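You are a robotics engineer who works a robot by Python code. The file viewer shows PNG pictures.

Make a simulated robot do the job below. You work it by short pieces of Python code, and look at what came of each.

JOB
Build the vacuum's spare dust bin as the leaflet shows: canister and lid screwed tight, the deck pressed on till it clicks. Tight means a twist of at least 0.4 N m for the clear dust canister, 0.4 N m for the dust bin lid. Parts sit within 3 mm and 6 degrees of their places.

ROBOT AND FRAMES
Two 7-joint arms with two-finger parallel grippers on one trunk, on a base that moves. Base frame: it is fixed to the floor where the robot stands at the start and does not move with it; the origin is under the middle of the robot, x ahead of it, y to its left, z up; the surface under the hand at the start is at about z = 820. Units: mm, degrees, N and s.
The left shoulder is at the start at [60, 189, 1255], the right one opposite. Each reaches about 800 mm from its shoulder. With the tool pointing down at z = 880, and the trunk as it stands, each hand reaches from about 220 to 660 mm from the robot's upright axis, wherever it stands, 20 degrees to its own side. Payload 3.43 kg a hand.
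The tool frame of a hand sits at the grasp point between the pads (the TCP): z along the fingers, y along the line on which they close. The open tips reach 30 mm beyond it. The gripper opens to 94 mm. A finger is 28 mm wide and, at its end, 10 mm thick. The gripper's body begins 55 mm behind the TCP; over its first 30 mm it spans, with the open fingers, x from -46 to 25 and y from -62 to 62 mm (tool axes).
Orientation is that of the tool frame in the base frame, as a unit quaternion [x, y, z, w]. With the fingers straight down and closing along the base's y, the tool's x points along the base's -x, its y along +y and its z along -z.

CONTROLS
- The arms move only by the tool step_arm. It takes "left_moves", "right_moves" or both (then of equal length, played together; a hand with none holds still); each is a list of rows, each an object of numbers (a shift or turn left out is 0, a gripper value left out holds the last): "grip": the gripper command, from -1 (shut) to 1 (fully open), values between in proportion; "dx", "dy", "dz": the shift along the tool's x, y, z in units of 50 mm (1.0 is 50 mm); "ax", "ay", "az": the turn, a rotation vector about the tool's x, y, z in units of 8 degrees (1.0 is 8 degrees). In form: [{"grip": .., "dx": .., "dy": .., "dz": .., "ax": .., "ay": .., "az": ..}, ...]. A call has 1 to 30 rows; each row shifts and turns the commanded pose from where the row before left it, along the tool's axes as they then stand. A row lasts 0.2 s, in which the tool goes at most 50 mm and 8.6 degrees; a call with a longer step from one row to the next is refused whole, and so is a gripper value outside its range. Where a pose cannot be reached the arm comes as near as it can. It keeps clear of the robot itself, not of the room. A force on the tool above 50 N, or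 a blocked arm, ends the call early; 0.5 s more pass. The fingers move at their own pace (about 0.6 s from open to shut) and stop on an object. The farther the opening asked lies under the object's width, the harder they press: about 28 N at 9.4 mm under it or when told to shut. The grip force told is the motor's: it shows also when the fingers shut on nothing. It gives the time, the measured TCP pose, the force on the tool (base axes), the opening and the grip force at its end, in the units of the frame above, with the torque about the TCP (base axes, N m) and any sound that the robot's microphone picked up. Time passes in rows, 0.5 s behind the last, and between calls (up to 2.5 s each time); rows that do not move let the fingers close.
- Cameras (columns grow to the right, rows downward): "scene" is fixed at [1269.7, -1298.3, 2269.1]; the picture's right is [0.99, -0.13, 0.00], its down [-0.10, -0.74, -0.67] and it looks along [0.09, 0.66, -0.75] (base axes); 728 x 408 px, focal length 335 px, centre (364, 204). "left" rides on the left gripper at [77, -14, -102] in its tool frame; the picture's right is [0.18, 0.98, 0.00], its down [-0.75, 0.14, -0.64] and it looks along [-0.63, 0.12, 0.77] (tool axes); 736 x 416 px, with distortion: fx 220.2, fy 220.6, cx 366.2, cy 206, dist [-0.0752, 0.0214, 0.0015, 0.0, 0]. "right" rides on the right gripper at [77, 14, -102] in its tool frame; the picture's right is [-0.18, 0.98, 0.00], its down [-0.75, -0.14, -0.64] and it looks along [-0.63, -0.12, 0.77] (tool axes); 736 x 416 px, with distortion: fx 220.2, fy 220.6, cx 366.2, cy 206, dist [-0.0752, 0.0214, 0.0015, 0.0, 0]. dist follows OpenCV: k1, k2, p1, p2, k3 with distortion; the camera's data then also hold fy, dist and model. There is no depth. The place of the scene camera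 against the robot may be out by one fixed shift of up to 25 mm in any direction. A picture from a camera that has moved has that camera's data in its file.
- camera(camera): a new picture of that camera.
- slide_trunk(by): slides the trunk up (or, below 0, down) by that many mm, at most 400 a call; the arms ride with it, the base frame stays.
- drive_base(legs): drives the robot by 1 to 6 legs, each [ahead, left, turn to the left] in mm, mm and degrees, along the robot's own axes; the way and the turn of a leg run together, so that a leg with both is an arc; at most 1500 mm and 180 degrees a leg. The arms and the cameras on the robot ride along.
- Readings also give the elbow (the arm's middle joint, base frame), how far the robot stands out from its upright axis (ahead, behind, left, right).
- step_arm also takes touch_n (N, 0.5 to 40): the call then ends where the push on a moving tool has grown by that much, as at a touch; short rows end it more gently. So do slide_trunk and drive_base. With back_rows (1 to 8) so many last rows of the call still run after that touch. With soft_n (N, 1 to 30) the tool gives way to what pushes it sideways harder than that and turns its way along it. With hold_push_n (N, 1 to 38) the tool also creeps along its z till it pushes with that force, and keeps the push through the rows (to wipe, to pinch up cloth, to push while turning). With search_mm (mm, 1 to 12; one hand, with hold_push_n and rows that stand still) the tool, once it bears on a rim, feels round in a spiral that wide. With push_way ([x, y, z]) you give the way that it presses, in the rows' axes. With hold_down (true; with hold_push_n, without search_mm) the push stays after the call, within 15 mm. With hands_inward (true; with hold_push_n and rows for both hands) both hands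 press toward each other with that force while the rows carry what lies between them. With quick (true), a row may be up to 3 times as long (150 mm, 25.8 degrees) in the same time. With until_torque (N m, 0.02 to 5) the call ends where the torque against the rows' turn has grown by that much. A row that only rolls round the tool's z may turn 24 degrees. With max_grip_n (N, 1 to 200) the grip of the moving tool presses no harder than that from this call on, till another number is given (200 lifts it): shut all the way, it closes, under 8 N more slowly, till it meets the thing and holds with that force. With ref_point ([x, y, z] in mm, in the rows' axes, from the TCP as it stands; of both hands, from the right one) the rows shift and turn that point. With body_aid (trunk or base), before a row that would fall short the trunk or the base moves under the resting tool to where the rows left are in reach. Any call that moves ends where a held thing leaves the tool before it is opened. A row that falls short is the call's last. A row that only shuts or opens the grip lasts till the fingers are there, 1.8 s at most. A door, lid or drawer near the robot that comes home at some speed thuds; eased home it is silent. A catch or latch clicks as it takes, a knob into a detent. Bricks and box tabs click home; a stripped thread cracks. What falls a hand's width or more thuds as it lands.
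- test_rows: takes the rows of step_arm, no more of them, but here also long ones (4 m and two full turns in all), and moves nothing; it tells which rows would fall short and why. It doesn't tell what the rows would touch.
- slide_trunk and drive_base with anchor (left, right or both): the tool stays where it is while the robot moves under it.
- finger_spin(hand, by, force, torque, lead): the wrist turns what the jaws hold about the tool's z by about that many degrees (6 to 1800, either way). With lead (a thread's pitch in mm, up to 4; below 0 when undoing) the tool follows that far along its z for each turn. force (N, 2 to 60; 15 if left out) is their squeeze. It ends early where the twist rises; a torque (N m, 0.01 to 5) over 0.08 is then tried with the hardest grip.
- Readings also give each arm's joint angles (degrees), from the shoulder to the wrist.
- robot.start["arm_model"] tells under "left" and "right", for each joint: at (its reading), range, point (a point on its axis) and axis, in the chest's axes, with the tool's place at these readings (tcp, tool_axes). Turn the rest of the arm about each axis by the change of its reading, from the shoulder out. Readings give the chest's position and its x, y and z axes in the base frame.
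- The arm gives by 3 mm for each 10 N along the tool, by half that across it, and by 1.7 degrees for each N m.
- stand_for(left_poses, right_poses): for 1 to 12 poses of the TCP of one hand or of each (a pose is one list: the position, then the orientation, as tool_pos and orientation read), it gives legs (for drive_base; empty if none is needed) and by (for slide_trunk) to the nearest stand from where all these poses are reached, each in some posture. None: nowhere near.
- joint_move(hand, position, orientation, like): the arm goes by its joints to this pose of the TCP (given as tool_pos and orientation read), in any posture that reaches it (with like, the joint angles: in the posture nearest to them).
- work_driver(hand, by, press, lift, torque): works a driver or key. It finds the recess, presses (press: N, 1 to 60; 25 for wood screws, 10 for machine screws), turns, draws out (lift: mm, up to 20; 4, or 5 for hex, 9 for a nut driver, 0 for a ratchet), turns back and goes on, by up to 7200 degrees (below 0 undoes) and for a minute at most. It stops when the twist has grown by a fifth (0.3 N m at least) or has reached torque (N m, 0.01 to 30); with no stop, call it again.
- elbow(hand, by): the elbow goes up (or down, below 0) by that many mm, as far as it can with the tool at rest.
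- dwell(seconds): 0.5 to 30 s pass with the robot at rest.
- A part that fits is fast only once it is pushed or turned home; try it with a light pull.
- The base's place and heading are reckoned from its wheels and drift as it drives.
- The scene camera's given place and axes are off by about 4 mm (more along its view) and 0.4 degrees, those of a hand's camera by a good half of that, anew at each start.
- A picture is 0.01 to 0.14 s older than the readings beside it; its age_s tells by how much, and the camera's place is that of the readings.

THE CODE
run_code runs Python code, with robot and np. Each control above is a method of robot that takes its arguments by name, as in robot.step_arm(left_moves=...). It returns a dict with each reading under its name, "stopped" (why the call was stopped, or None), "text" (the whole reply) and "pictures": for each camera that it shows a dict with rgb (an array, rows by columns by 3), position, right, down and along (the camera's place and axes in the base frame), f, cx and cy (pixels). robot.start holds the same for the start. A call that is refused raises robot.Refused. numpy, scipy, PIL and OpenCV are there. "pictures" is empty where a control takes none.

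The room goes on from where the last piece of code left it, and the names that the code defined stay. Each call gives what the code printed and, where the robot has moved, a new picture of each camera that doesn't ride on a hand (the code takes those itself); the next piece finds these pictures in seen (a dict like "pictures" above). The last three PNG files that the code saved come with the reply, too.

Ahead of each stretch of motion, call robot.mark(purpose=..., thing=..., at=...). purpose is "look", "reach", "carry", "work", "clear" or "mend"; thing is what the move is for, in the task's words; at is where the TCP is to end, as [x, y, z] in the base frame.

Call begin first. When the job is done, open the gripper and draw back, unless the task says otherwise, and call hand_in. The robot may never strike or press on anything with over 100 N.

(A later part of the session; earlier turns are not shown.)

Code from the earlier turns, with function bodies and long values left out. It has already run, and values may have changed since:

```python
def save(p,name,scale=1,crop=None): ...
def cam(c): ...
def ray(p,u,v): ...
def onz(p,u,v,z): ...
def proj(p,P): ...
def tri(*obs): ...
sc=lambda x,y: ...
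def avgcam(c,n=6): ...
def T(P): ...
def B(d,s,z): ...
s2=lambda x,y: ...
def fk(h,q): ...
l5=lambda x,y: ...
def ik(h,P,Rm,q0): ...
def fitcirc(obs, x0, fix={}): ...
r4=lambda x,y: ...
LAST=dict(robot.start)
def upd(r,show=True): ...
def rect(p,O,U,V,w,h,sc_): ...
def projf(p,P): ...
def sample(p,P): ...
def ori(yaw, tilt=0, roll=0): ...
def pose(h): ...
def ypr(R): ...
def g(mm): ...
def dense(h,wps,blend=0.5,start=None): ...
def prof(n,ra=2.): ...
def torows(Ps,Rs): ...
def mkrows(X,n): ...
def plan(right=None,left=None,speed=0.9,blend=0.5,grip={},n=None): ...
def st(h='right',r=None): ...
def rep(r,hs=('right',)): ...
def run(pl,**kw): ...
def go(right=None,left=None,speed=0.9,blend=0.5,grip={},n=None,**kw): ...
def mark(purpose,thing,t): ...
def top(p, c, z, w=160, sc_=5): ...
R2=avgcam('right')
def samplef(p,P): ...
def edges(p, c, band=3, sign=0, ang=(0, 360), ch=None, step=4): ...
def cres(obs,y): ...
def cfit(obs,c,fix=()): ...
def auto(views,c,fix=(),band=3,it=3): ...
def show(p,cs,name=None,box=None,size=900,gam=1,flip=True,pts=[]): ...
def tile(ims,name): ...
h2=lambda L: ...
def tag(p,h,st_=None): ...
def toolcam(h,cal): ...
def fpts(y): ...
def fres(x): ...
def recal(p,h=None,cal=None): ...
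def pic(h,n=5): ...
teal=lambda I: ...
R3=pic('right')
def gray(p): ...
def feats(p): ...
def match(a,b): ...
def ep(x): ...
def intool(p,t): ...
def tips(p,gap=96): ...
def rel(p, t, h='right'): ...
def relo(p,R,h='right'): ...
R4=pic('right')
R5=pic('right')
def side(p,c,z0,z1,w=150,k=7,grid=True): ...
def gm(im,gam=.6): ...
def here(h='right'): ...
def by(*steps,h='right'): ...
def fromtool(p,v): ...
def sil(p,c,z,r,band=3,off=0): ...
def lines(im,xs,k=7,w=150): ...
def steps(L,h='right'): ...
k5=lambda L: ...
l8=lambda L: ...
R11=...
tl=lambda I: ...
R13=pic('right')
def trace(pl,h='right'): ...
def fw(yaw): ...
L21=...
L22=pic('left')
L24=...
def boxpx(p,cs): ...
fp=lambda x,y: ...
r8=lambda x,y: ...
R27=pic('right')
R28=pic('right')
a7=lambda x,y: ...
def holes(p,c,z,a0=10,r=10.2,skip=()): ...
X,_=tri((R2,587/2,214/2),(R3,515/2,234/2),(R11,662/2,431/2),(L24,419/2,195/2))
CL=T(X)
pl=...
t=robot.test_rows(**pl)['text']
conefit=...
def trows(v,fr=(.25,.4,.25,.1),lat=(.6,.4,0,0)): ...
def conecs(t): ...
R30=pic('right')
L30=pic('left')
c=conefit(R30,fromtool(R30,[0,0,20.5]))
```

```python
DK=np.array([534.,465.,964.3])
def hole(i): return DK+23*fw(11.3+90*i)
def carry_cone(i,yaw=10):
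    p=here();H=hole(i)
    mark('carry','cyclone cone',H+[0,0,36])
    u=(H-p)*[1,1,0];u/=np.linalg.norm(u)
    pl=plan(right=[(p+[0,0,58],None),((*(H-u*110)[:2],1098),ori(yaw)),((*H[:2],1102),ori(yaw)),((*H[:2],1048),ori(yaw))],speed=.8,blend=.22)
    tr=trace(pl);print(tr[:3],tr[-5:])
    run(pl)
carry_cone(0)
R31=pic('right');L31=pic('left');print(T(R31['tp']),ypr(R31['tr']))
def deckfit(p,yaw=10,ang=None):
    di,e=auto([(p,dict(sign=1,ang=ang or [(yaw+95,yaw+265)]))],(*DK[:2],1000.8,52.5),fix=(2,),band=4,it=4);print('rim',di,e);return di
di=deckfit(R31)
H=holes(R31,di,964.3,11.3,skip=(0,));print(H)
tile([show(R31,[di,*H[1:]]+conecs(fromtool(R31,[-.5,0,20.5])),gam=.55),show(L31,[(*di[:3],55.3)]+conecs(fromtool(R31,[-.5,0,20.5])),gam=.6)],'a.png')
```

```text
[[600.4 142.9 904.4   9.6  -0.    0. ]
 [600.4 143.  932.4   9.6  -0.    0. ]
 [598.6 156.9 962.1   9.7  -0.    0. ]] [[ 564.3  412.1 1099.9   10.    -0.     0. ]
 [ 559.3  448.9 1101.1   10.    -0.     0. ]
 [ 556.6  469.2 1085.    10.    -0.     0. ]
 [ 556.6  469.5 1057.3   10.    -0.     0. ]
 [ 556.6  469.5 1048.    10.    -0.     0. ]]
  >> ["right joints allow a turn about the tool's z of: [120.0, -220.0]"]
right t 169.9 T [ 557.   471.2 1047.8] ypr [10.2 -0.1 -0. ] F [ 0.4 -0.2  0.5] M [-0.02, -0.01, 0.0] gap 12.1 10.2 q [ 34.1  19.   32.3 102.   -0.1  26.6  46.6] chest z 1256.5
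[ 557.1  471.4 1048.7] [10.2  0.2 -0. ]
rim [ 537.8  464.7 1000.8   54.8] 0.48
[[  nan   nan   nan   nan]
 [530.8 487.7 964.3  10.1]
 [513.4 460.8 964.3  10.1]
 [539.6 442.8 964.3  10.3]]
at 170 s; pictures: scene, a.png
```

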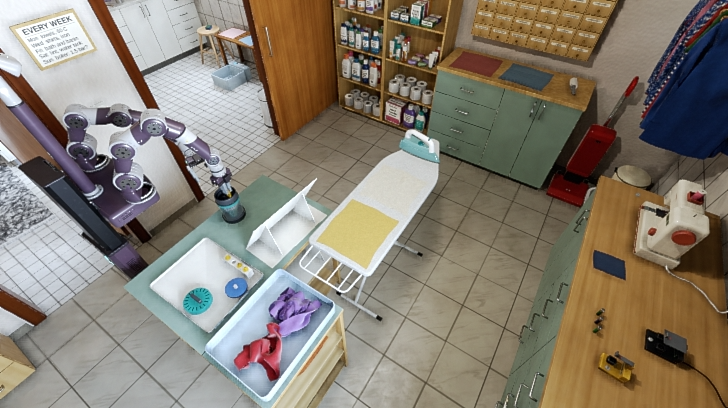

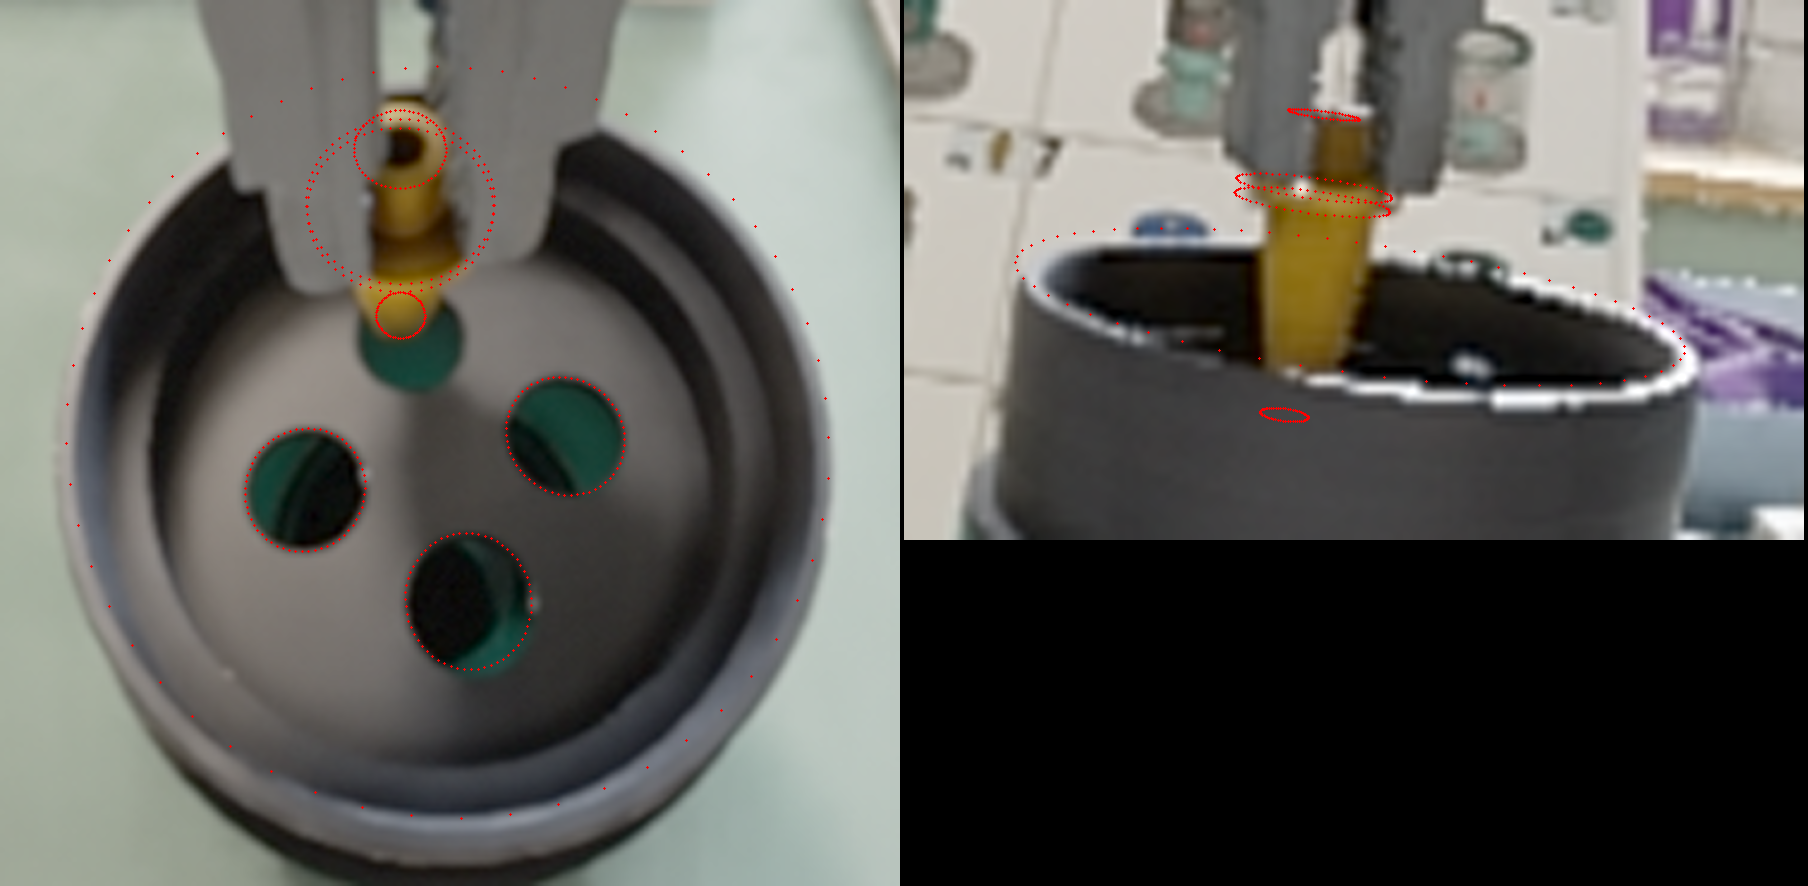

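```python
def down(o,dz,fr=(.12,.38,.66,.86,.96,1),lat=(.7,1,1,1,1,1)):
    return steps([(o[0]*b,o[1]*b,-dz*a) for a,b in zip(fr,lat)])
run({'right_moves':down((0,-1.8),47.3)})
R32=pic('right');print(T(R32['tp']),ypr(R32['tr']))
H=holes(R32,(535.2,465.2),964.3,11.3,skip=(0,));print(H)
show(R32,[(535.2,465.2,1000.8,52.5),*H[1:]]+conecs(fromtool(R32,[-.5,0,20.5])),'a.png',gam=.55)
```

```text
>> ["right joints allow a turn about the tool's z of: [120.0, -220.0]"]
right t 171.4 T [ 555.7  469.1 1001. ] ypr [10.2 -0.1 -0. ] F [0.2 0.1 0.1] M [-0.03, 0.02, 0.0] gap 12.1 10.4 q [34.2 25.2 35.6 99.2 -0.2 19.9 46.5] chest z 1256.5
[ 557.3  469.  1002.1] [10.2  0.2 -0.1]
[[  nan   nan   nan   nan]
 [531.6 487.  964.3  10.4]
 [513.7 459.9 964.3  10.6]
 [540.8 441.7 964.3  10.7]]
at 171 s; pictures: scene, a.png
```

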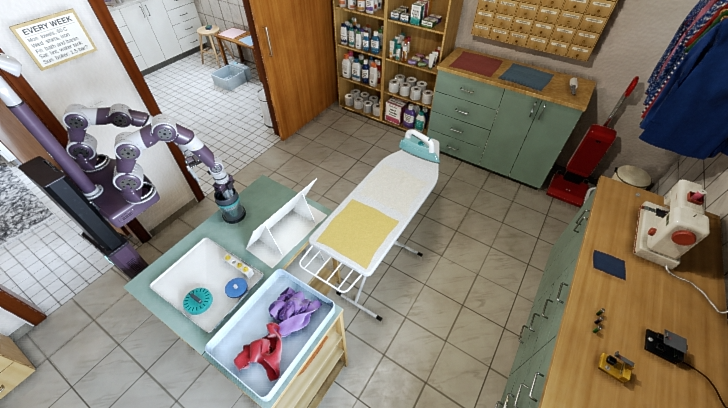

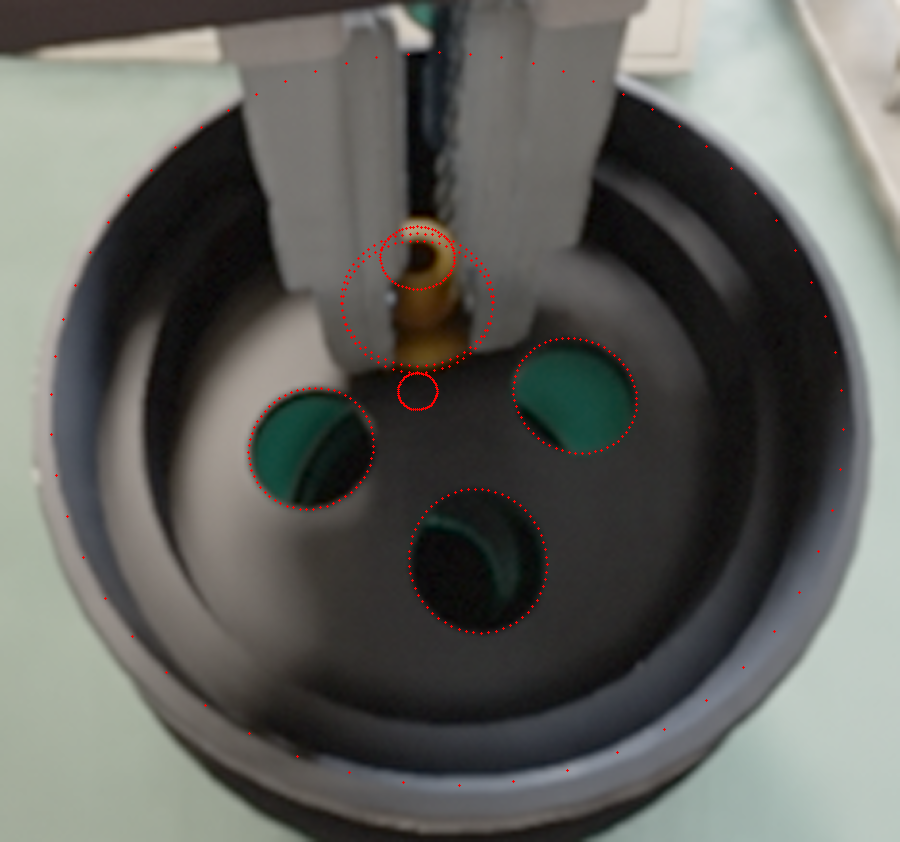

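```python
DK=np.array([535.5,464.8,964.8])
def next_cone(t,yaw=10,tilt=0,gap=22,thing='cyclone cone',hov=41):
    p=here();t=np.array(t,float);u=(t-p)*[1,1,0];u/=np.linalg.norm(u)
    pl=plan(right=[((*p[:2],1062),None),((*(p+u*110)[:2],1055),ori(yaw,tilt/3)),(t+[0,0,hov],ori(yaw,tilt))],speed=.8,blend=.25)
    pl['right_moves']=[{'grip':g(gap)}]+pl['right_moves']
    tx=robot.test_rows(**pl)['text'];print(tx)
    assert tx.startswith('every')
    mark('reach',thing,t+[0,0,20.5])
    run(pl)
C1=np.array([757.6,238.4,881.8])
next_cone(C1)
R33=pic('right');L33=pic('left');print(T(R33['tp']),ypr(R33['tr']))
c=conefit(R33,C1)
tile([show(R33,conecs(c),pts=tips(R33,24),size=800),show(avgcam('scene'),[(535,455,1000,55)],size=600,gam=.6,flip=False)],'a.png')
```

```text
every row is in reach
  >> ["right joints allow a turn about the tool's z of: [170.0, -170.0]"]
right t 174.8 T [760.6 236.  925. ] ypr [10.1  0.1  0.4] F [-0.6  0.  -0.4] M [0.02, 0.01, 0.02] gap 22.2 0.0 q [82.3 43.9 33.7 82.1  0.8 20.  -2.5] chest z 1257.3
[759.7 237.5 925.3] [10.1  0.2  0.2]
stem [757.6 239.1 881.8   3.5] 0.07 [ 1.9  1.9 43.5] flange [757.7 239.1 867.3  13.7] 0.09 [ 1.9  1.8 58. ]
at 175 s; pictures: scene, a.png
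```

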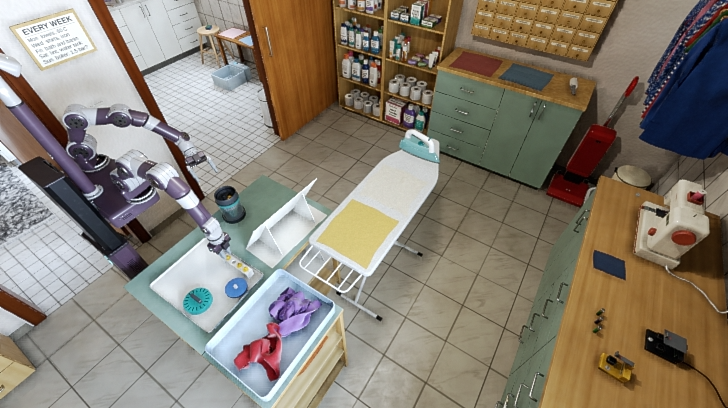

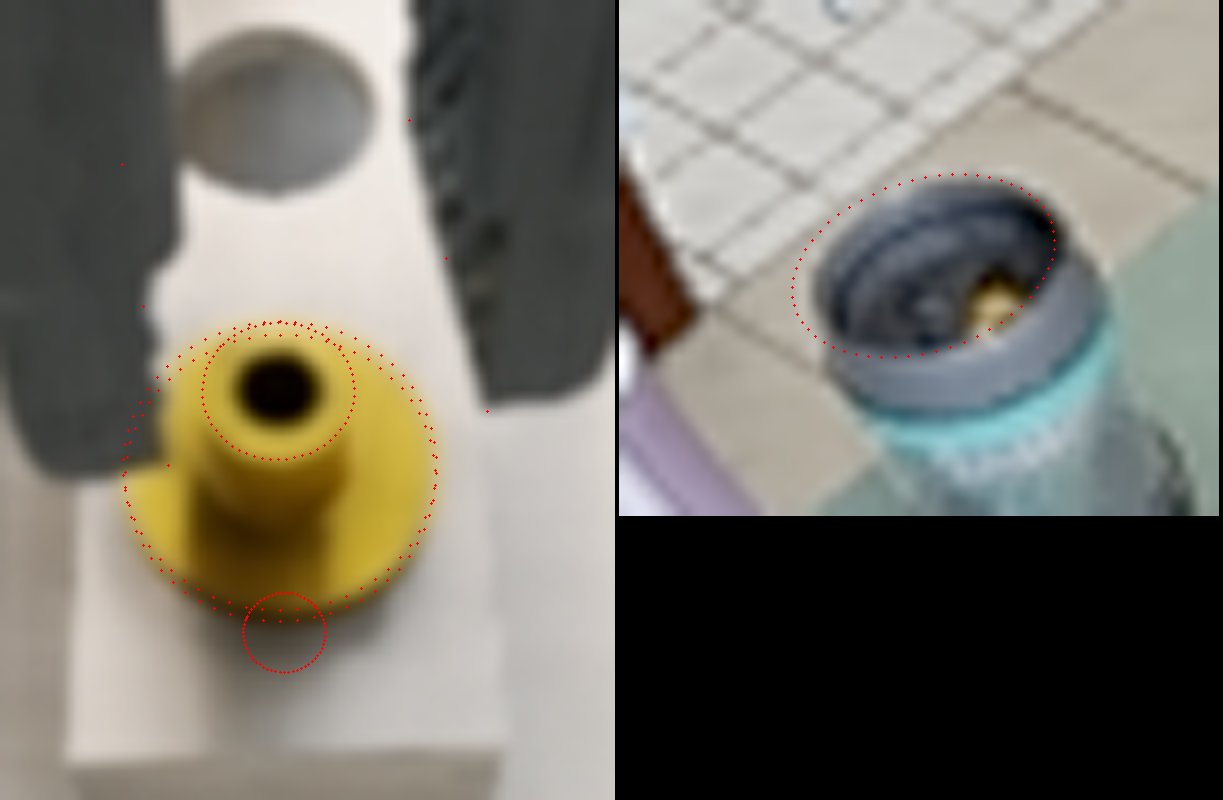

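```python
def pick_cone(p,c):
    v=intool(p,c)-[0,0.2,20.5]
    run({'right_moves':trows(v)+[{'grip':-1}]},max_grip_n=12)
    assert 10.5<LAST['right_finger_gap']<14
pick_cone(R33,c)
carry_cone(1)
R34=pic('right');print(T(R34['tp']),ypr(R34['tr']))
H=holes(R34,DK,964.8,11.3,skip=(0,1));print(H)
s_,e=auto([(R34,dict(sign=1,step=12,ang=(170,390)))],(*fromtool(R34,[0,0,20.5]),3.5),fix=(2,3),band=2.5);print(s_,intool(R34,s_))
show(R34,[(*DK[:2],1000.8,52.5),*H[2:],(*hole(1),10.2)]+conecs(s_)+conecs(hole(0)+[0,0,15.5])[:2],'a.png',gam=.55)
```

```text
>> ["right joints allow a turn about the tool's z of: [170.0, -170.0]"]
right t 176.8 T [756.8 238.5 899.9] ypr [10.1  0.1  0. ] F [ 0.8 -0.2  0.9] M [-0.03, 0.0, 0.01] gap 11.7 10.4 q [81.9 47.5 34.3 79.9  0.2 18.  -1.5] chest z 1257.3
[[756.8 238.5 909.3  10.1   0.1   0. ]
 [756.7 238.6 937.4  10.1   0.1   0. ]
 [746.9 249.4 966.8  10.1   0.1   0. ]] [[ 570.4  444.  1099.9   10.    -0.     0. ]
 [ 545.2  471.7 1101.1   10.    -0.     0. ]
 [ 531.2  487.1 1085.2   10.    -0.     0. ]
 [ 531.   487.4 1057.4   10.    -0.     0. ]
 [ 531.   487.4 1048.    10.    -0.     0. ]]
  >> ["right joints allow a turn about the tool's z of: [120.0, -220.0]"]
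right t 180.3 T [ 529.8  488.6 1048.6] ypr [10.2  0.2  0.1] F [-0.3  0.7  0.3] M [-0.02, -0.01, 0.03] gap 11.7 10.1 q [ 28.6  19.   32.8 101.1  -0.3  27.   52.2] chest z 1257.2
[ 529.7  490.  1050.1] [10.1  0.2 -0. ]
[[  nan   nan   nan   nan]
 [  nan   nan   nan   nan]
 [512.9 460.2 964.8  10.2]
 [540.  442.4 964.8  10.2]]
[ 531.   490.2 1029.6    3.5] [-1.2 -0.  20.5]
at 180 s; pictures: scene, a.png
```

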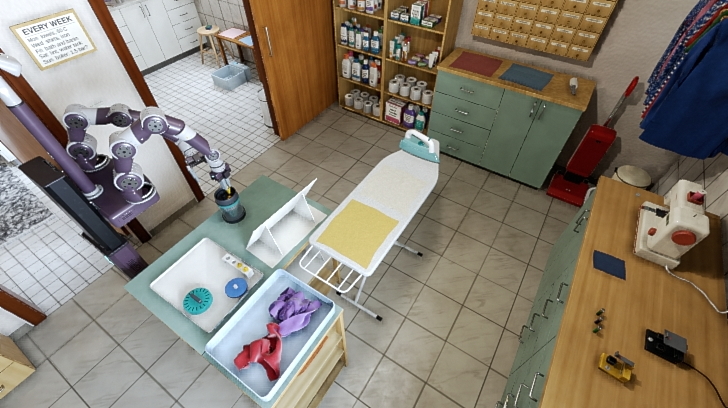

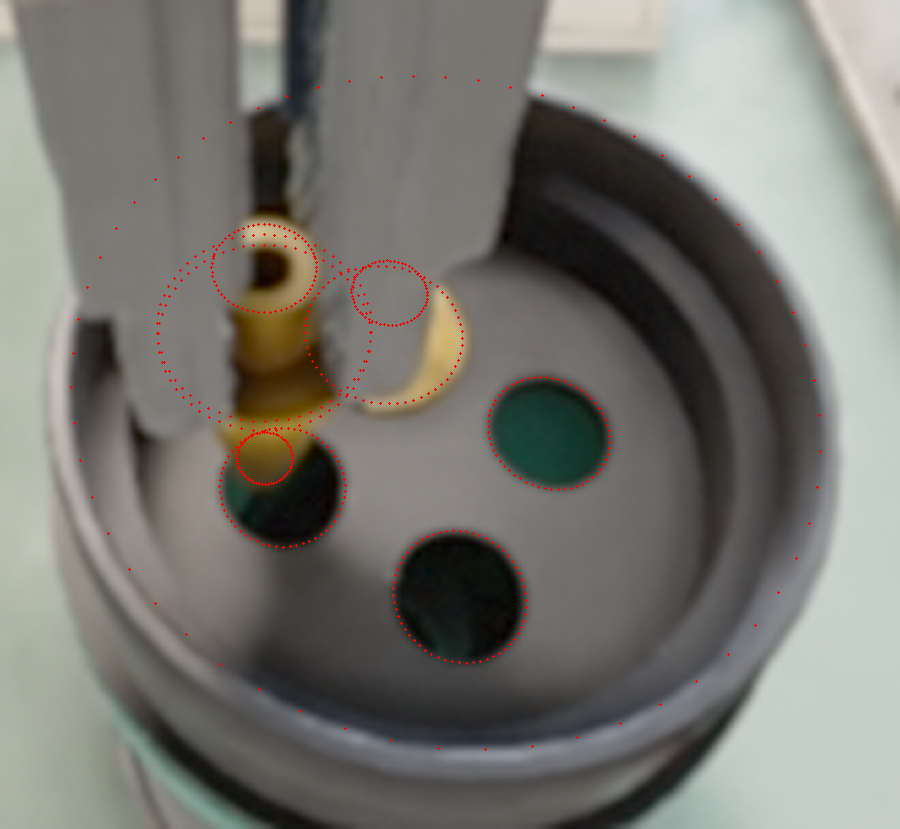

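```python
run({'right_moves':down((0.4,-2.7),48.3)})
R35=pic('right');print(T(R35['tp']),ypr(R35['tr']))
H=holes(R35,DK,964.8,11.3,skip=(0,1));print(H)
show(R35,[(*DK[:2],1000.8,52.5),*H[2:]]+conecs(hole(1)+[0,0,15.5])[:2]+conecs(hole(0)+[0,0,15.5])[:2],'a.png',gam=.55)
```

```text
>> ["right joints allow a turn about the tool's z of: [120.0, -220.0]"]
right t 181.8 T [531.1 485.9 999.9] ypr [10.1  0.2  0.1] F [1.  0.5 1.3] M [-0.02, -0.03, 0.03] gap 11.7 10.1 q [29.  25.  36.1 98.5 -0.4 20.1 51.9] chest z 1257.3
[ 530.9  485.8 1000.8] [10.1  0.3  0. ]
[[  nan   nan   nan   nan]
 [  nan   nan   nan   nan]
 [513.2 459.7 964.8  10.4]
 [540.  441.8 964.8  10.2]]
at 182 s; pictures: scene, a.png
```

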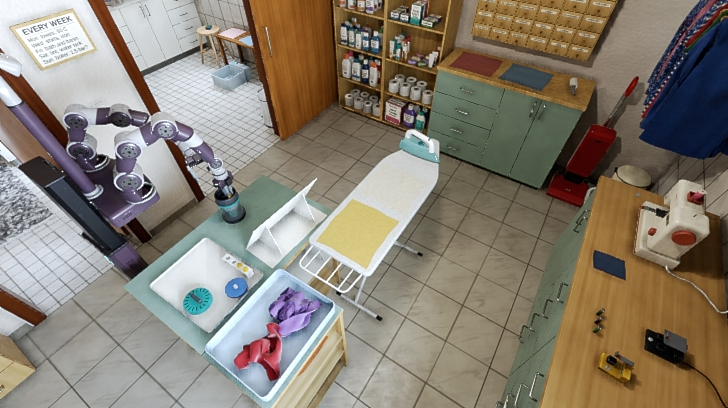

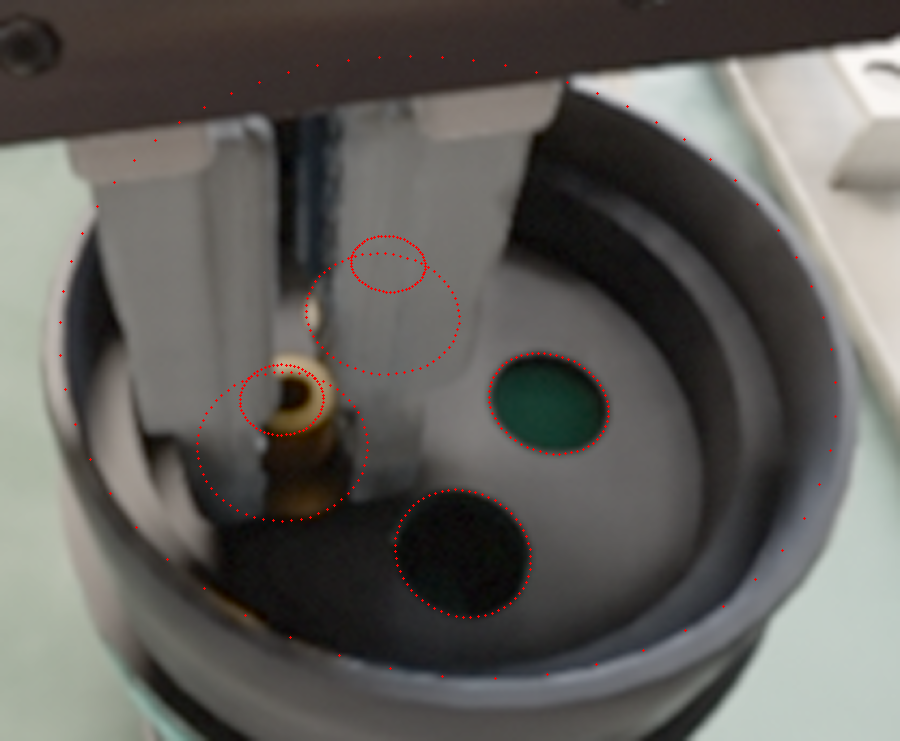

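```python
def next_cone(t,yaw=10,tilt=0,gap=22,thing='cyclone cone',hov=41):
    p=here();t=np.array(t,float);u=(t-p)*[1,1,0];u/=np.linalg.norm(u)
    pl=plan(right=[((*p[:2],1062),None),((*(p+u*110)[:2],1055),ori(yaw,tilt/3)),(t+[0,0,hov],ori(yaw,tilt))],speed=.8,blend=.25,grip={'right':(gap,.4)})
    pl['right_moves']=[{'grip':g(17.5)}]+pl['right_moves']
    tx=robot.test_rows(**pl)['text'];print(tx)
    assert tx.startswith('every')
    mark('reach',thing,t+[0,0,20.5])
    run(pl)
C3=np.array([837.5,240.8,881.8])
next_cone(C3)
R36=pic('right');print(T(R36['tp']),ypr(R36['tr']))
c=conefit(R36,C3)
tile([show(R36,conecs(c),pts=tips(R36,24),size=800),show(avgcam('scene'),[(535,455,1000,55)],size=600,gam=.6,flip=False)],'a.png')
save(R36,'r.png',2)
```

```text
every row is in reach
  >> ["right joints allow a turn about the tool's z of: [170.0, -170.0]"]
right t 185.7 T [836.  240.4 923.2] ypr [ 9.6 -0.1 -0.1] F [-0.3  0.7  0.6] M [-0.04, 0.03, -0.01] gap 22.0 0.2 q [83.  57.2 24.  64.5 -0.1 34.3 -1.8] chest z 1257.3
[836.9 241.5 924. ] [ 9.5 -0.1  0.1]
stem [838.  241.3 881.8   3.5] 0.06 [-1.1 -0.4 42.2] flange [837.9 241.3 867.3  13.5] 0.12 [-1.  -0.5 56.7]
at 186 s; pictures: scene, a.png, r.png
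```

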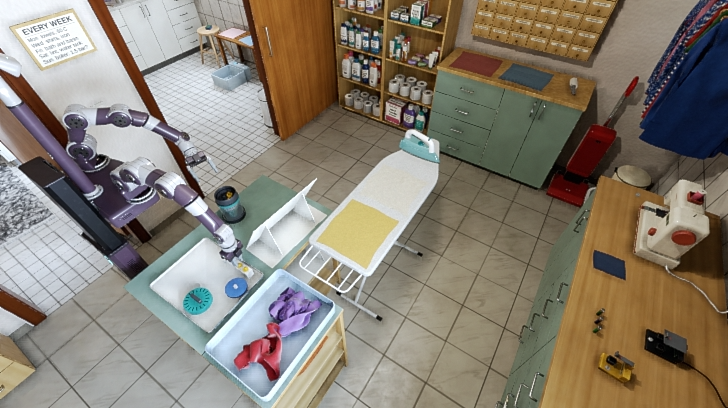

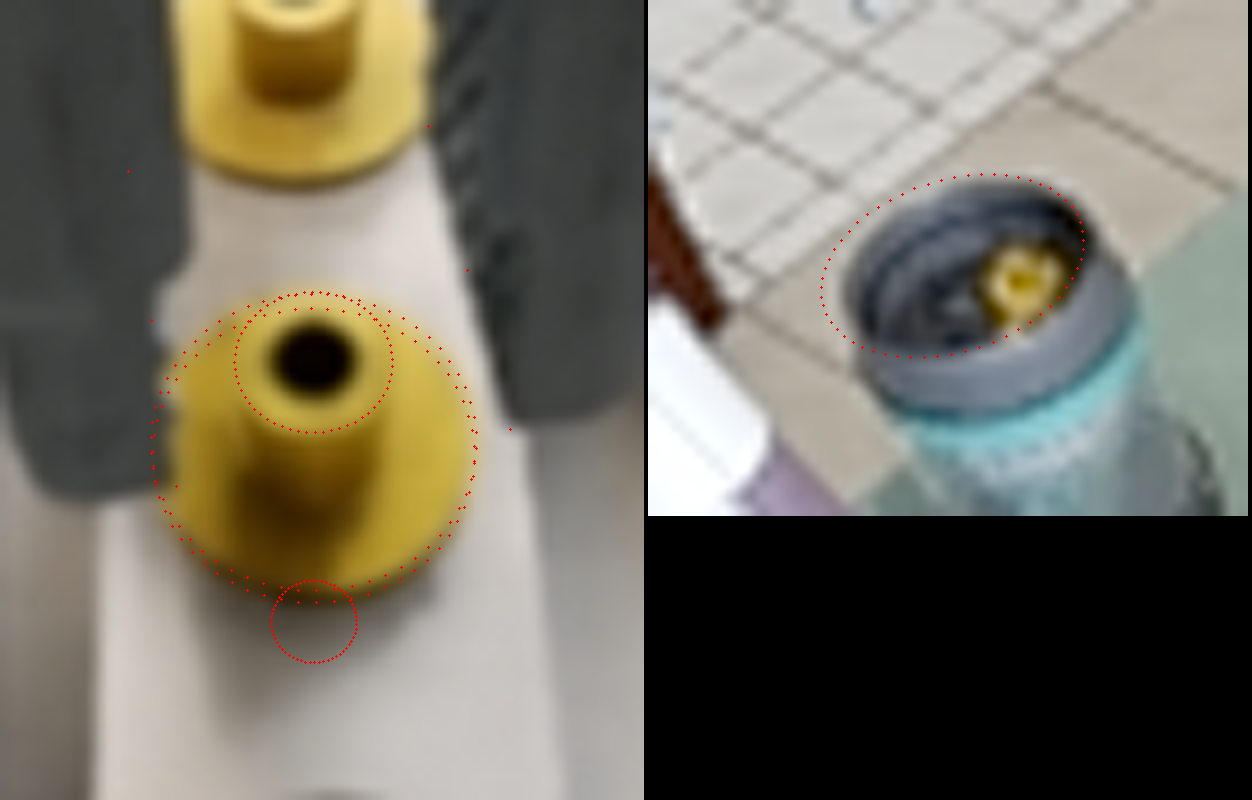

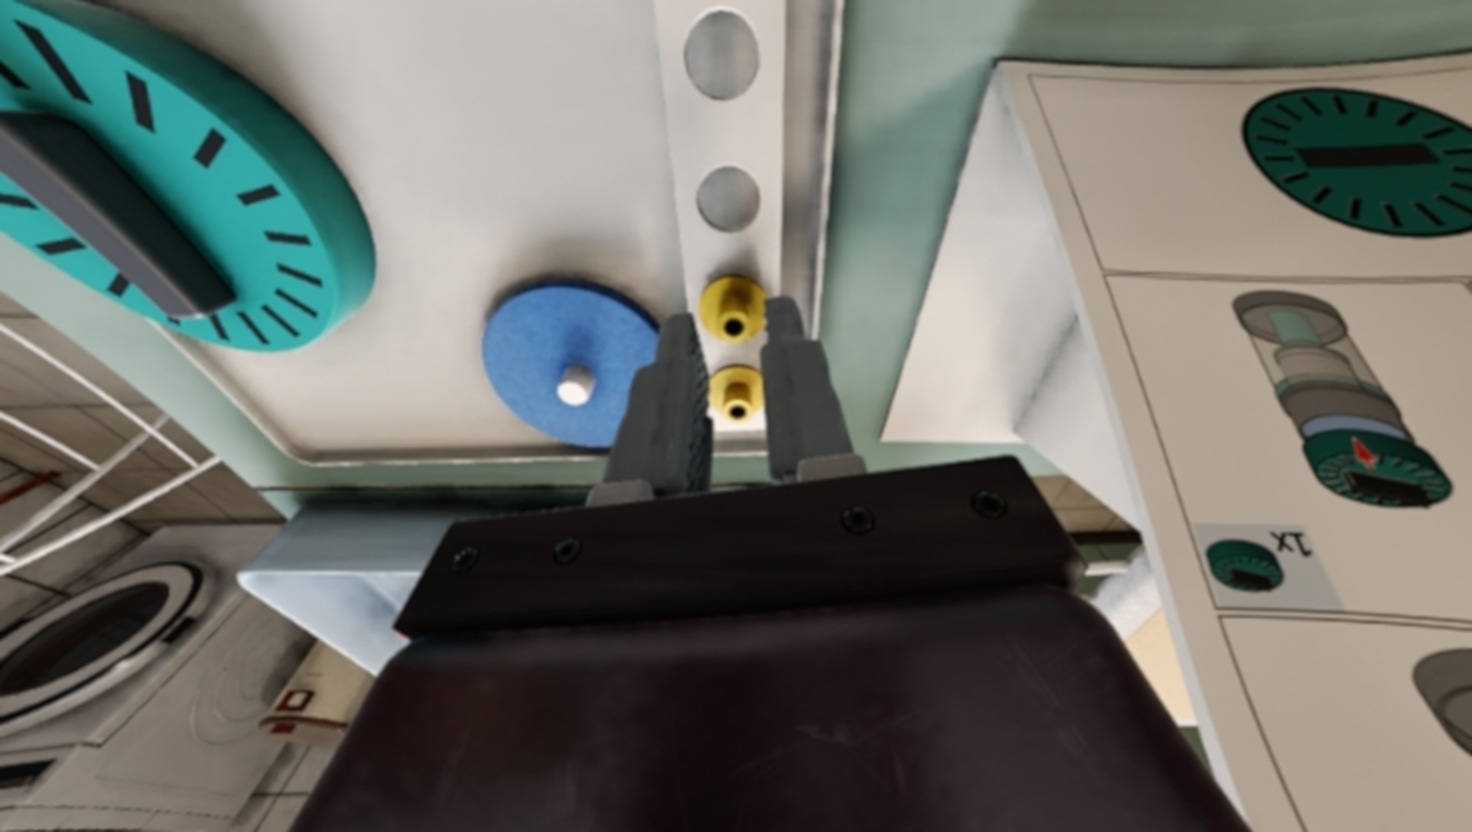

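```python
C4=conefit(R36,np.array([880.6,241.9,881.8]))[:3]
def carry_cone(i,yaw=10):
    p=here();H=hole(i)
    mark('carry','cyclone cone',H+[0,0,36])
    u=(H-p)*[1,1,0];u/=np.linalg.norm(u)
    pl=plan(right=[(p+[0,0,60],None),((740,272,1020),ori(yaw)),((*(H-u*110)[:2],1098),ori(yaw)),((*H[:2],1102),ori(yaw)),((*H[:2],1048),ori(yaw))],speed=.8,blend=.22)
    run(pl)
pick_cone(R36,c)
carry_cone(3)
R37=pic('right');print(T(R37['tp']),ypr(R37['tr']))
H=holes(R37,DK,964.8,11.3,skip=(0,1,3));print(H[2],hole(2))
h3,e=auto([(R37,dict(sign=1,step=8,ang=(100,280)))],(*hole(3),10.2),fix=(2,3));print(h3,e,hole(3))
s_,e=auto([(R37,dict(sign=1,step=12,ang=(170,390)))],(*fromtool(R37,[0,0,20.5]),3.5),fix=(2,3),band=2.5);print(s_,intool(R37,s_))
show(R37,[(*DK[:2],1000.8,52.5),H[2],h3]+conecs(s_)+conecs(hole(0)+[0,0,15.5])[:2]+conecs(hole(1)+[0,0,15.5])[:2],'a.png',gam=.55)
```

```text
stem [878.5 242.3 881.8   3.3] 0.1 [-41.3  -6.2  42.1] flange [877.1 241.9 867.3  12.4] 0.3 [-39.8  -6.4  56.6]
  >> ["right joints allow a turn about the tool's z of: [170.0, -170.0]"]
right t 188.1 T [835.5 238.3 901.8] ypr [ 9.6 -0.2 -0.2] F [-0.9 -0.  -0.7] M [-0.02, 0.02, 0.02] gap 12.0 10.5 q [83.2 60.8 23.9 62.2 -0.1 33.2 -2. ] chest z 1257.3
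  >> ["right joints allow a turn about the tool's z of: [120.0, -210.0]"]
right t 191.6 T [ 540.4  441.6 1048.1] ypr [10.1  0.  -0.1] F [ 0.2  0.1 -0.2] M [-0.03, 0.02, -0.03] gap 12.0 10.8 q [ 34.4  13.2  36.4 107.2  -0.4  23.2  46.7] chest z 1257.0
[ 540.9  443.1 1048.2] [10.   0.1 -0.2]
[512.8 460.9 964.8  10.1] [512.9 460.3 964.8]
[539.5 442.7 964.8  10.2] 0.1 [540.  442.2 964.8]
[ 541.6  443.2 1027.7    3.5] [-0.6  0.1 20.5]
at 192 s; pictures: scene, a.png
```

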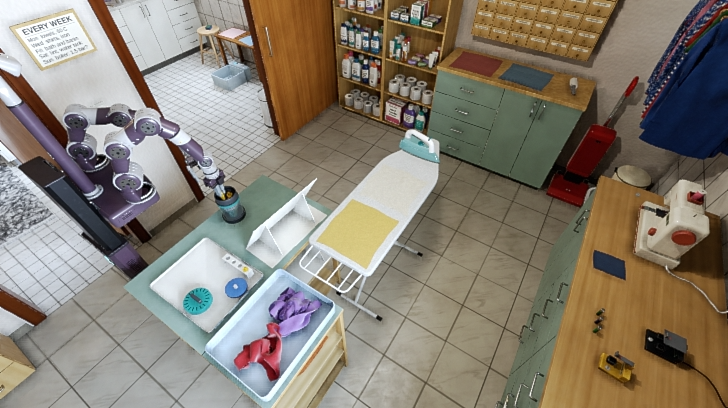

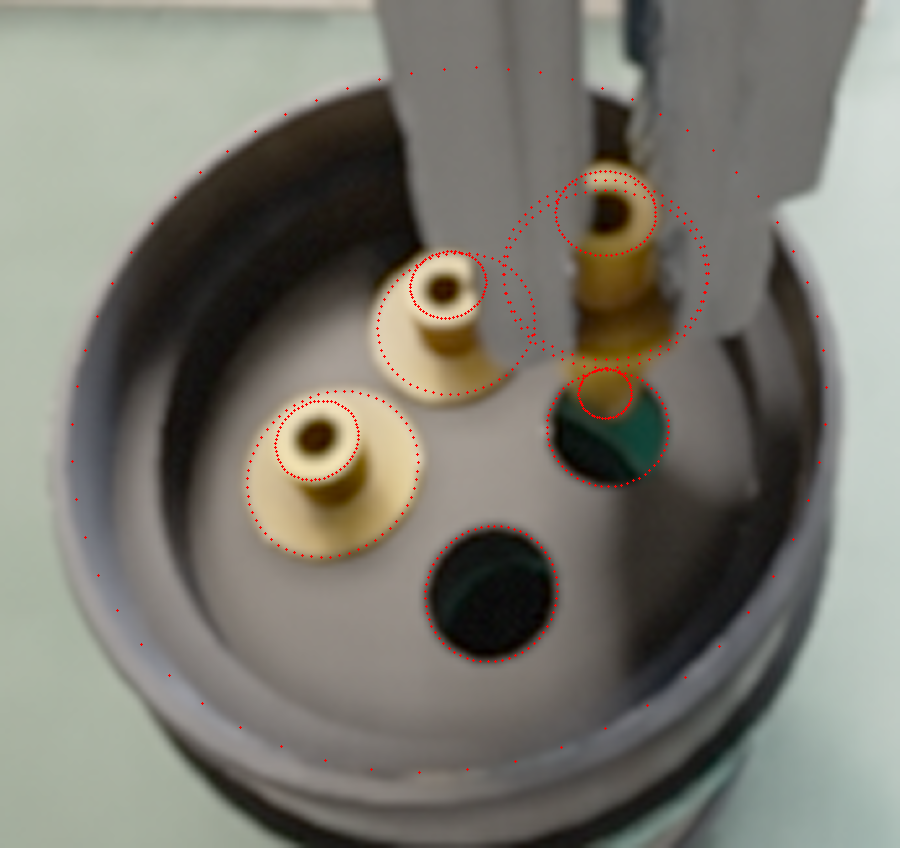

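```python
run({'right_moves':down((-1.4,-.4),46.7)})
R38=pic('right');print(T(R38['tp']))
show(R38,[(*DK[:2],1000.8,52.5)]+sum([conecs(hole(i)+[0,0,15.5])[:2] for i in (0,1,3)],[]),'b.png',gam=.55)
assert np.linalg.norm(LAST['right_contact_force'])<4
p=here()
pl=plan(right=[((*p[:2],1062),None),((615,370,1055),ori(10)),((780,250,985),ori(8)),((879,241.5,923),ori(6))],speed=.8,blend=.3,grip={'right':(22,.4)})
pl['right_moves']=[{'grip':g(17.5)}]+pl['right_moves']
tx=robot.test_rows(**pl)['text'];print(tx);assert tx.startswith('every')
mark('reach','cyclone cone',(879,242,902))
run(pl)
R39=pic('right');print(T(R39['tp']),ypr(R39['tr']))
c=conefit(R39,C4,6)
show(R39,conecs(c),'a.png',pts=tips(R39,24),size=700)
```

```text
>> ["right joints allow a turn about the tool's z of: [120.0, -210.0]"]
right t 193.0 T [ 539.9  440.8 1000.2] ypr [10.1  0.  -0.1] F [0.7 0.3 0.1] M [-0.01, -0.02, -0.04] gap 12.0 11.2 q [ 34.3  19.9  40.  103.9  -0.5  16.3  46.8] chest z 1257.0
[ 540.9  442.1 1001.7]
every row is in reach
  >> ["right joints allow a turn about the tool's z of: [170.0, -170.0]"]
right t 196.9 T [880.1 241.8 921.5] ypr [ 6.1 -0.   0.1] F [-0.2 -0.3  0.6] M [0.0, -0.04, -0.03] gap 22.1 0.0 q [83.6 67.  17.5 51.8  0.4 43.5  0.6] chest z 1257.8
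[880.9 243.4 923.4] [6.2 0.2 0.2]
stem [879.  242.1 881.8   3.6] 0.01 [ 2.2 -1.3 41.6] flange [878.9 242.1 867.3  13.7] 0.09 [ 2.3 -1.3 56.1]
at 197 s; pictures: scene, b.png, a.png
```

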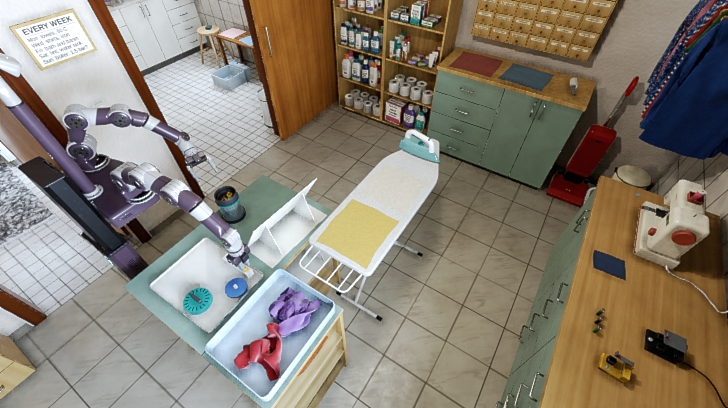

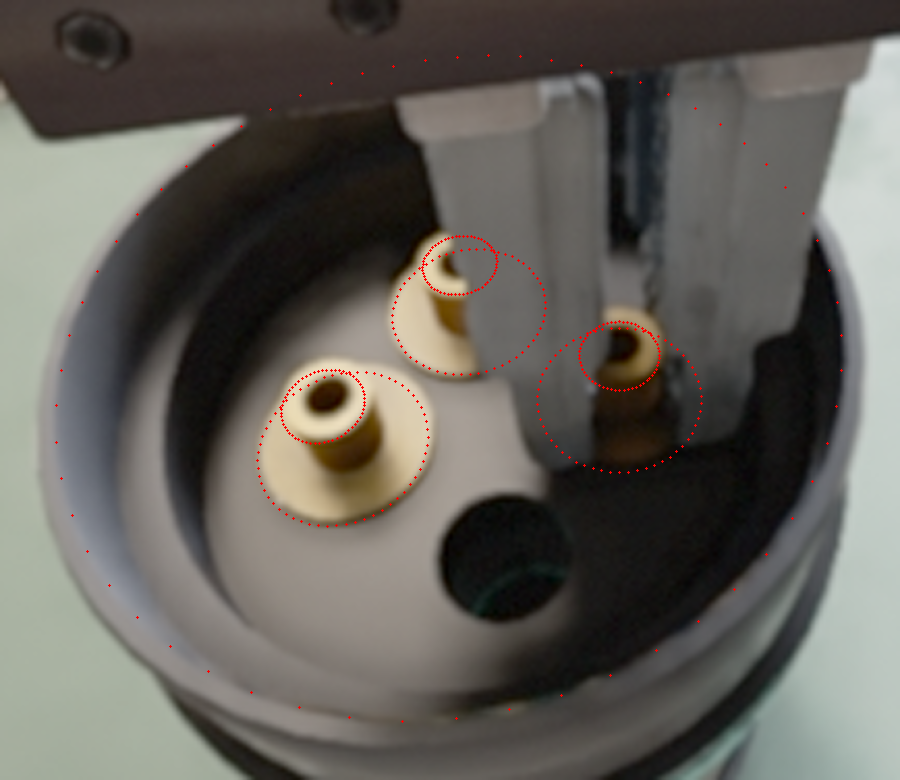

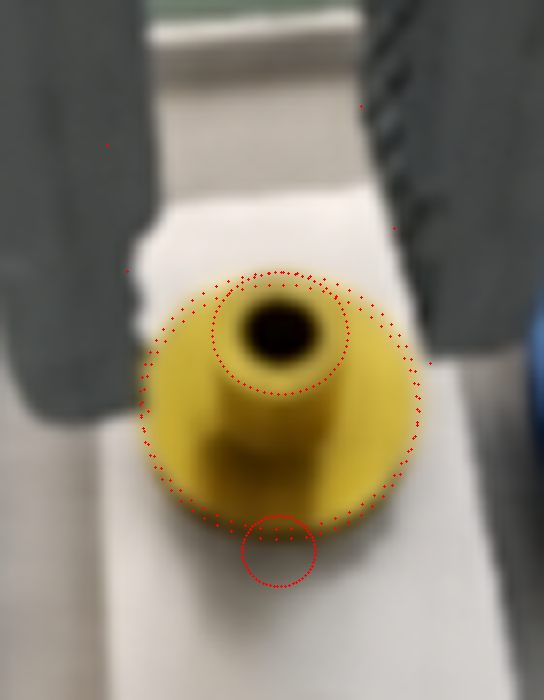

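```python
pick_cone(R39,c)
R39b=pic('right')
carry_cone(2)
R40=pic('right');print(T(R40['tp']),ypr(R40['tr']))
h3,e=auto([(R40,dict(sign=1,step=8,ang=(100,280)))],(*hole(2),10.2),fix=(2,3));print(h3,e,hole(2))
s_,e=auto([(R40,dict(sign=1,step=12,ang=(170,390)))],(*fromtool(R40,[0,0,20.5]),3.5),fix=(2,3),band=2.5);print(s_,intool(R40,s_))
show(R40,[(*DK[:2],1000.8,52.5),h3]+conecs(s_)+sum([conecs(hole(i)+[0,0,15.5])[:2] for i in (1,3)],[]),'a.png',gam=.55)
KN=np.array([893.6,157,848.3])
tile([show(p,[(*KN,7),(*KN[:2],832,50),(*KN[:2],825,50)],size=650) for p in (R36,R39,R39b)],'b.png')
```

```text
>> ["right joints allow a turn about the tool's z of: [170.0, -170.0]"]
right t 198.7 T [877.3 242.  900.6] ypr [ 6.1 -0.   0.1] F [-0.1  0.3 -0.1] M [0.03, -0.0, 0.01] gap 12.1 8.1 q [83.6 69.8 17.7 50.3  0.2 42.1  0.7] chest z 1257.8
  >> ["right joints allow a turn about the tool's z of: [120.0, -220.0]"]
right t 202.6 T [ 513.8  457.8 1050.4] ypr [10.1  0.2  0.2] F [-0.7 -0.4  0.1] M [0.0, 0.0, 0.0] gap 12.0 10.9 q [ 28.8  12.3  37.4 106.7  -0.2  23.3  51.9] chest z 1258.0
[ 513.3  460.4 1050.6] [10.2  0.3  0.1]
[512.6 461.5 964.8  10.2] 0.2 [512.9 460.3 964.8]
[ 513.5  460.4 1030.1    3.5] [-0.2 -0.  20.5]
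at 203 s; pictures: scene, a.png, b.png
```

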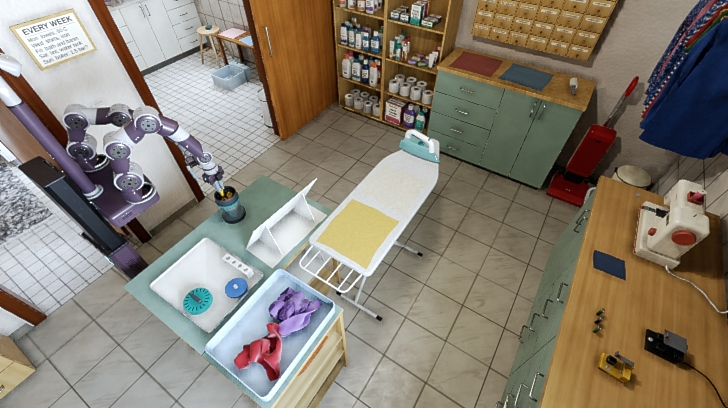

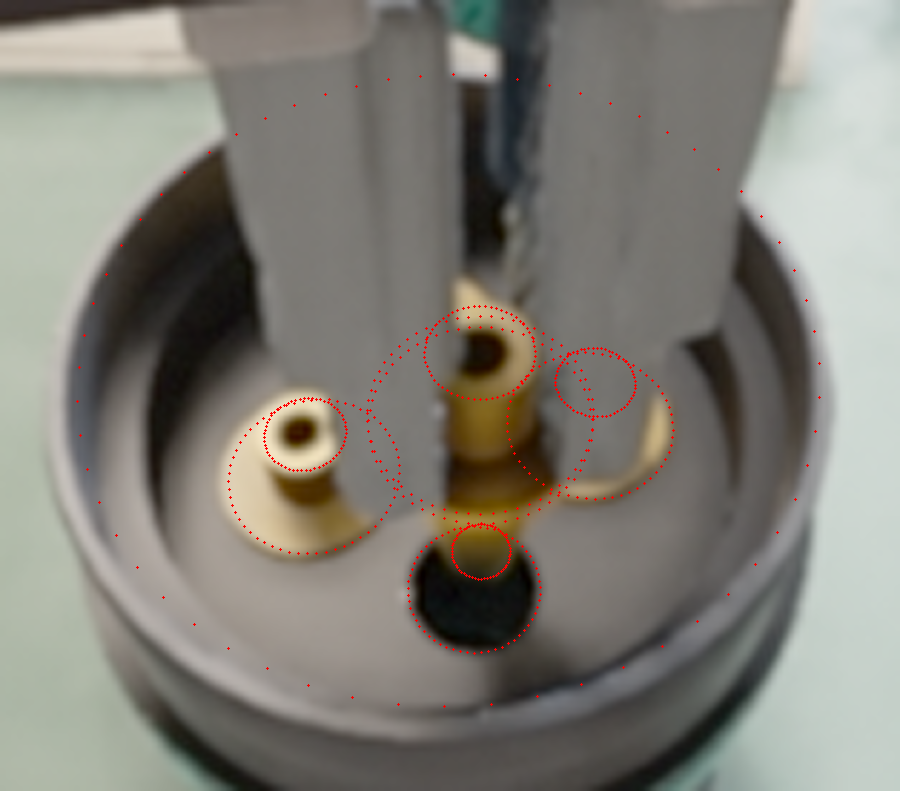

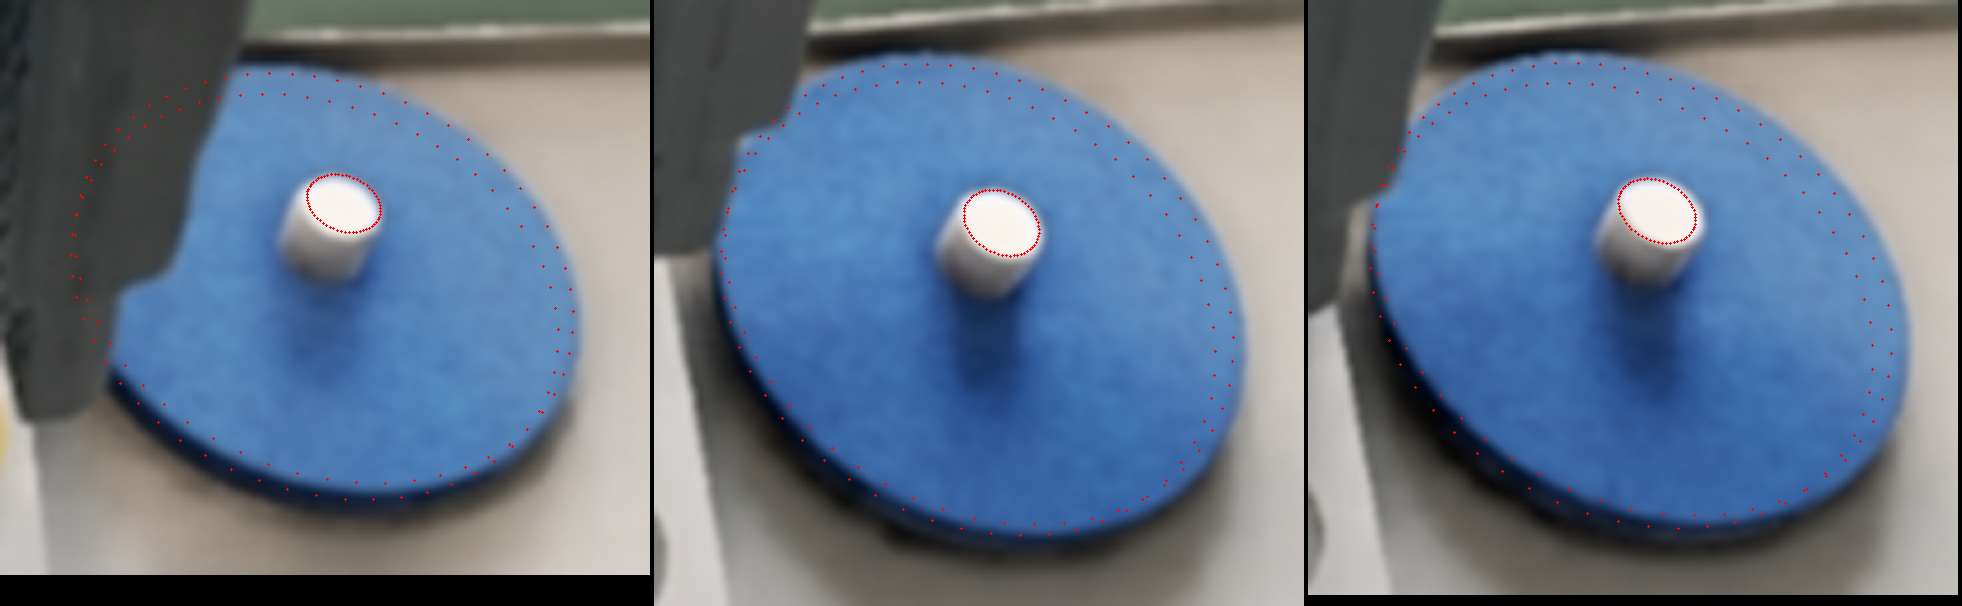

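```python
run({'right_moves':down((-.7,1.1),49.2)})
assert np.linalg.norm(LAST['right_contact_force'])<4
p=here()
pl=plan(right=[((*p[:2],1060),None),((p[0]+45,p[1]-36,1060),ori(8))],speed=.8,blend=.25,grip={'right':(28,.6)})
pl['right_moves']=[{'grip':g(18)}]+pl['right_moves']
mark('reach','filter',KN+[0,0,19])
run(pl)
R41=pic('right');print(T(R41['tp']),ypr(R41['tr']))
show(R41,[(*DK[:2],1000.8,52.5)]+sum([conecs(hole(i)+[0,0,15.5])[:2] for i in range(4)],[]),'a.png',gam=.6)
for i in range(4):
    s_,e=auto([(R41,dict(sign=1,step=12))],(*(hole(i)+[0,0,16]),3.5),fix=(2,3),band=2.5);print(s_[:2]-hole(i)[:2],e)
```

```text
>> ["right joints allow a turn about the tool's z of: [120.0, -220.0]"]
right t 204.0 T [510.8 460.2 999.9] ypr [10.1  0.2  0.2] F [ 0.1 -0.4  0.9] M [-0.05, -0.03, 0.02] gap 12.0 10.6 q [ 28.4  19.4  41.1 103.   -0.2  16.2  52.4] chest z 1258.1
  >> ["right joints allow a turn about the tool's z of: [120.0, -210.0]"]
right t 206.1 T [ 556.8  425.4 1058.2] ypr [ 7.9 -0.1  0.1] F [-1.   1.   0.3] M [0.01, -0.0, -0.01] gap 28.3 0.0 q [ 38.7  10.7  36.7 107.9   0.2  24.7  43.9] chest z 1258.0
[ 556.8  426.4 1060.5] [ 8.  -0.   0.1]
[-1.6  1.3] 0.13
[-0.2  0.6] 0.01
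[-1.2  1.8] 0.09
[0.2 1.1] 0.09
at 206 s; pictures: scene, a.png
```

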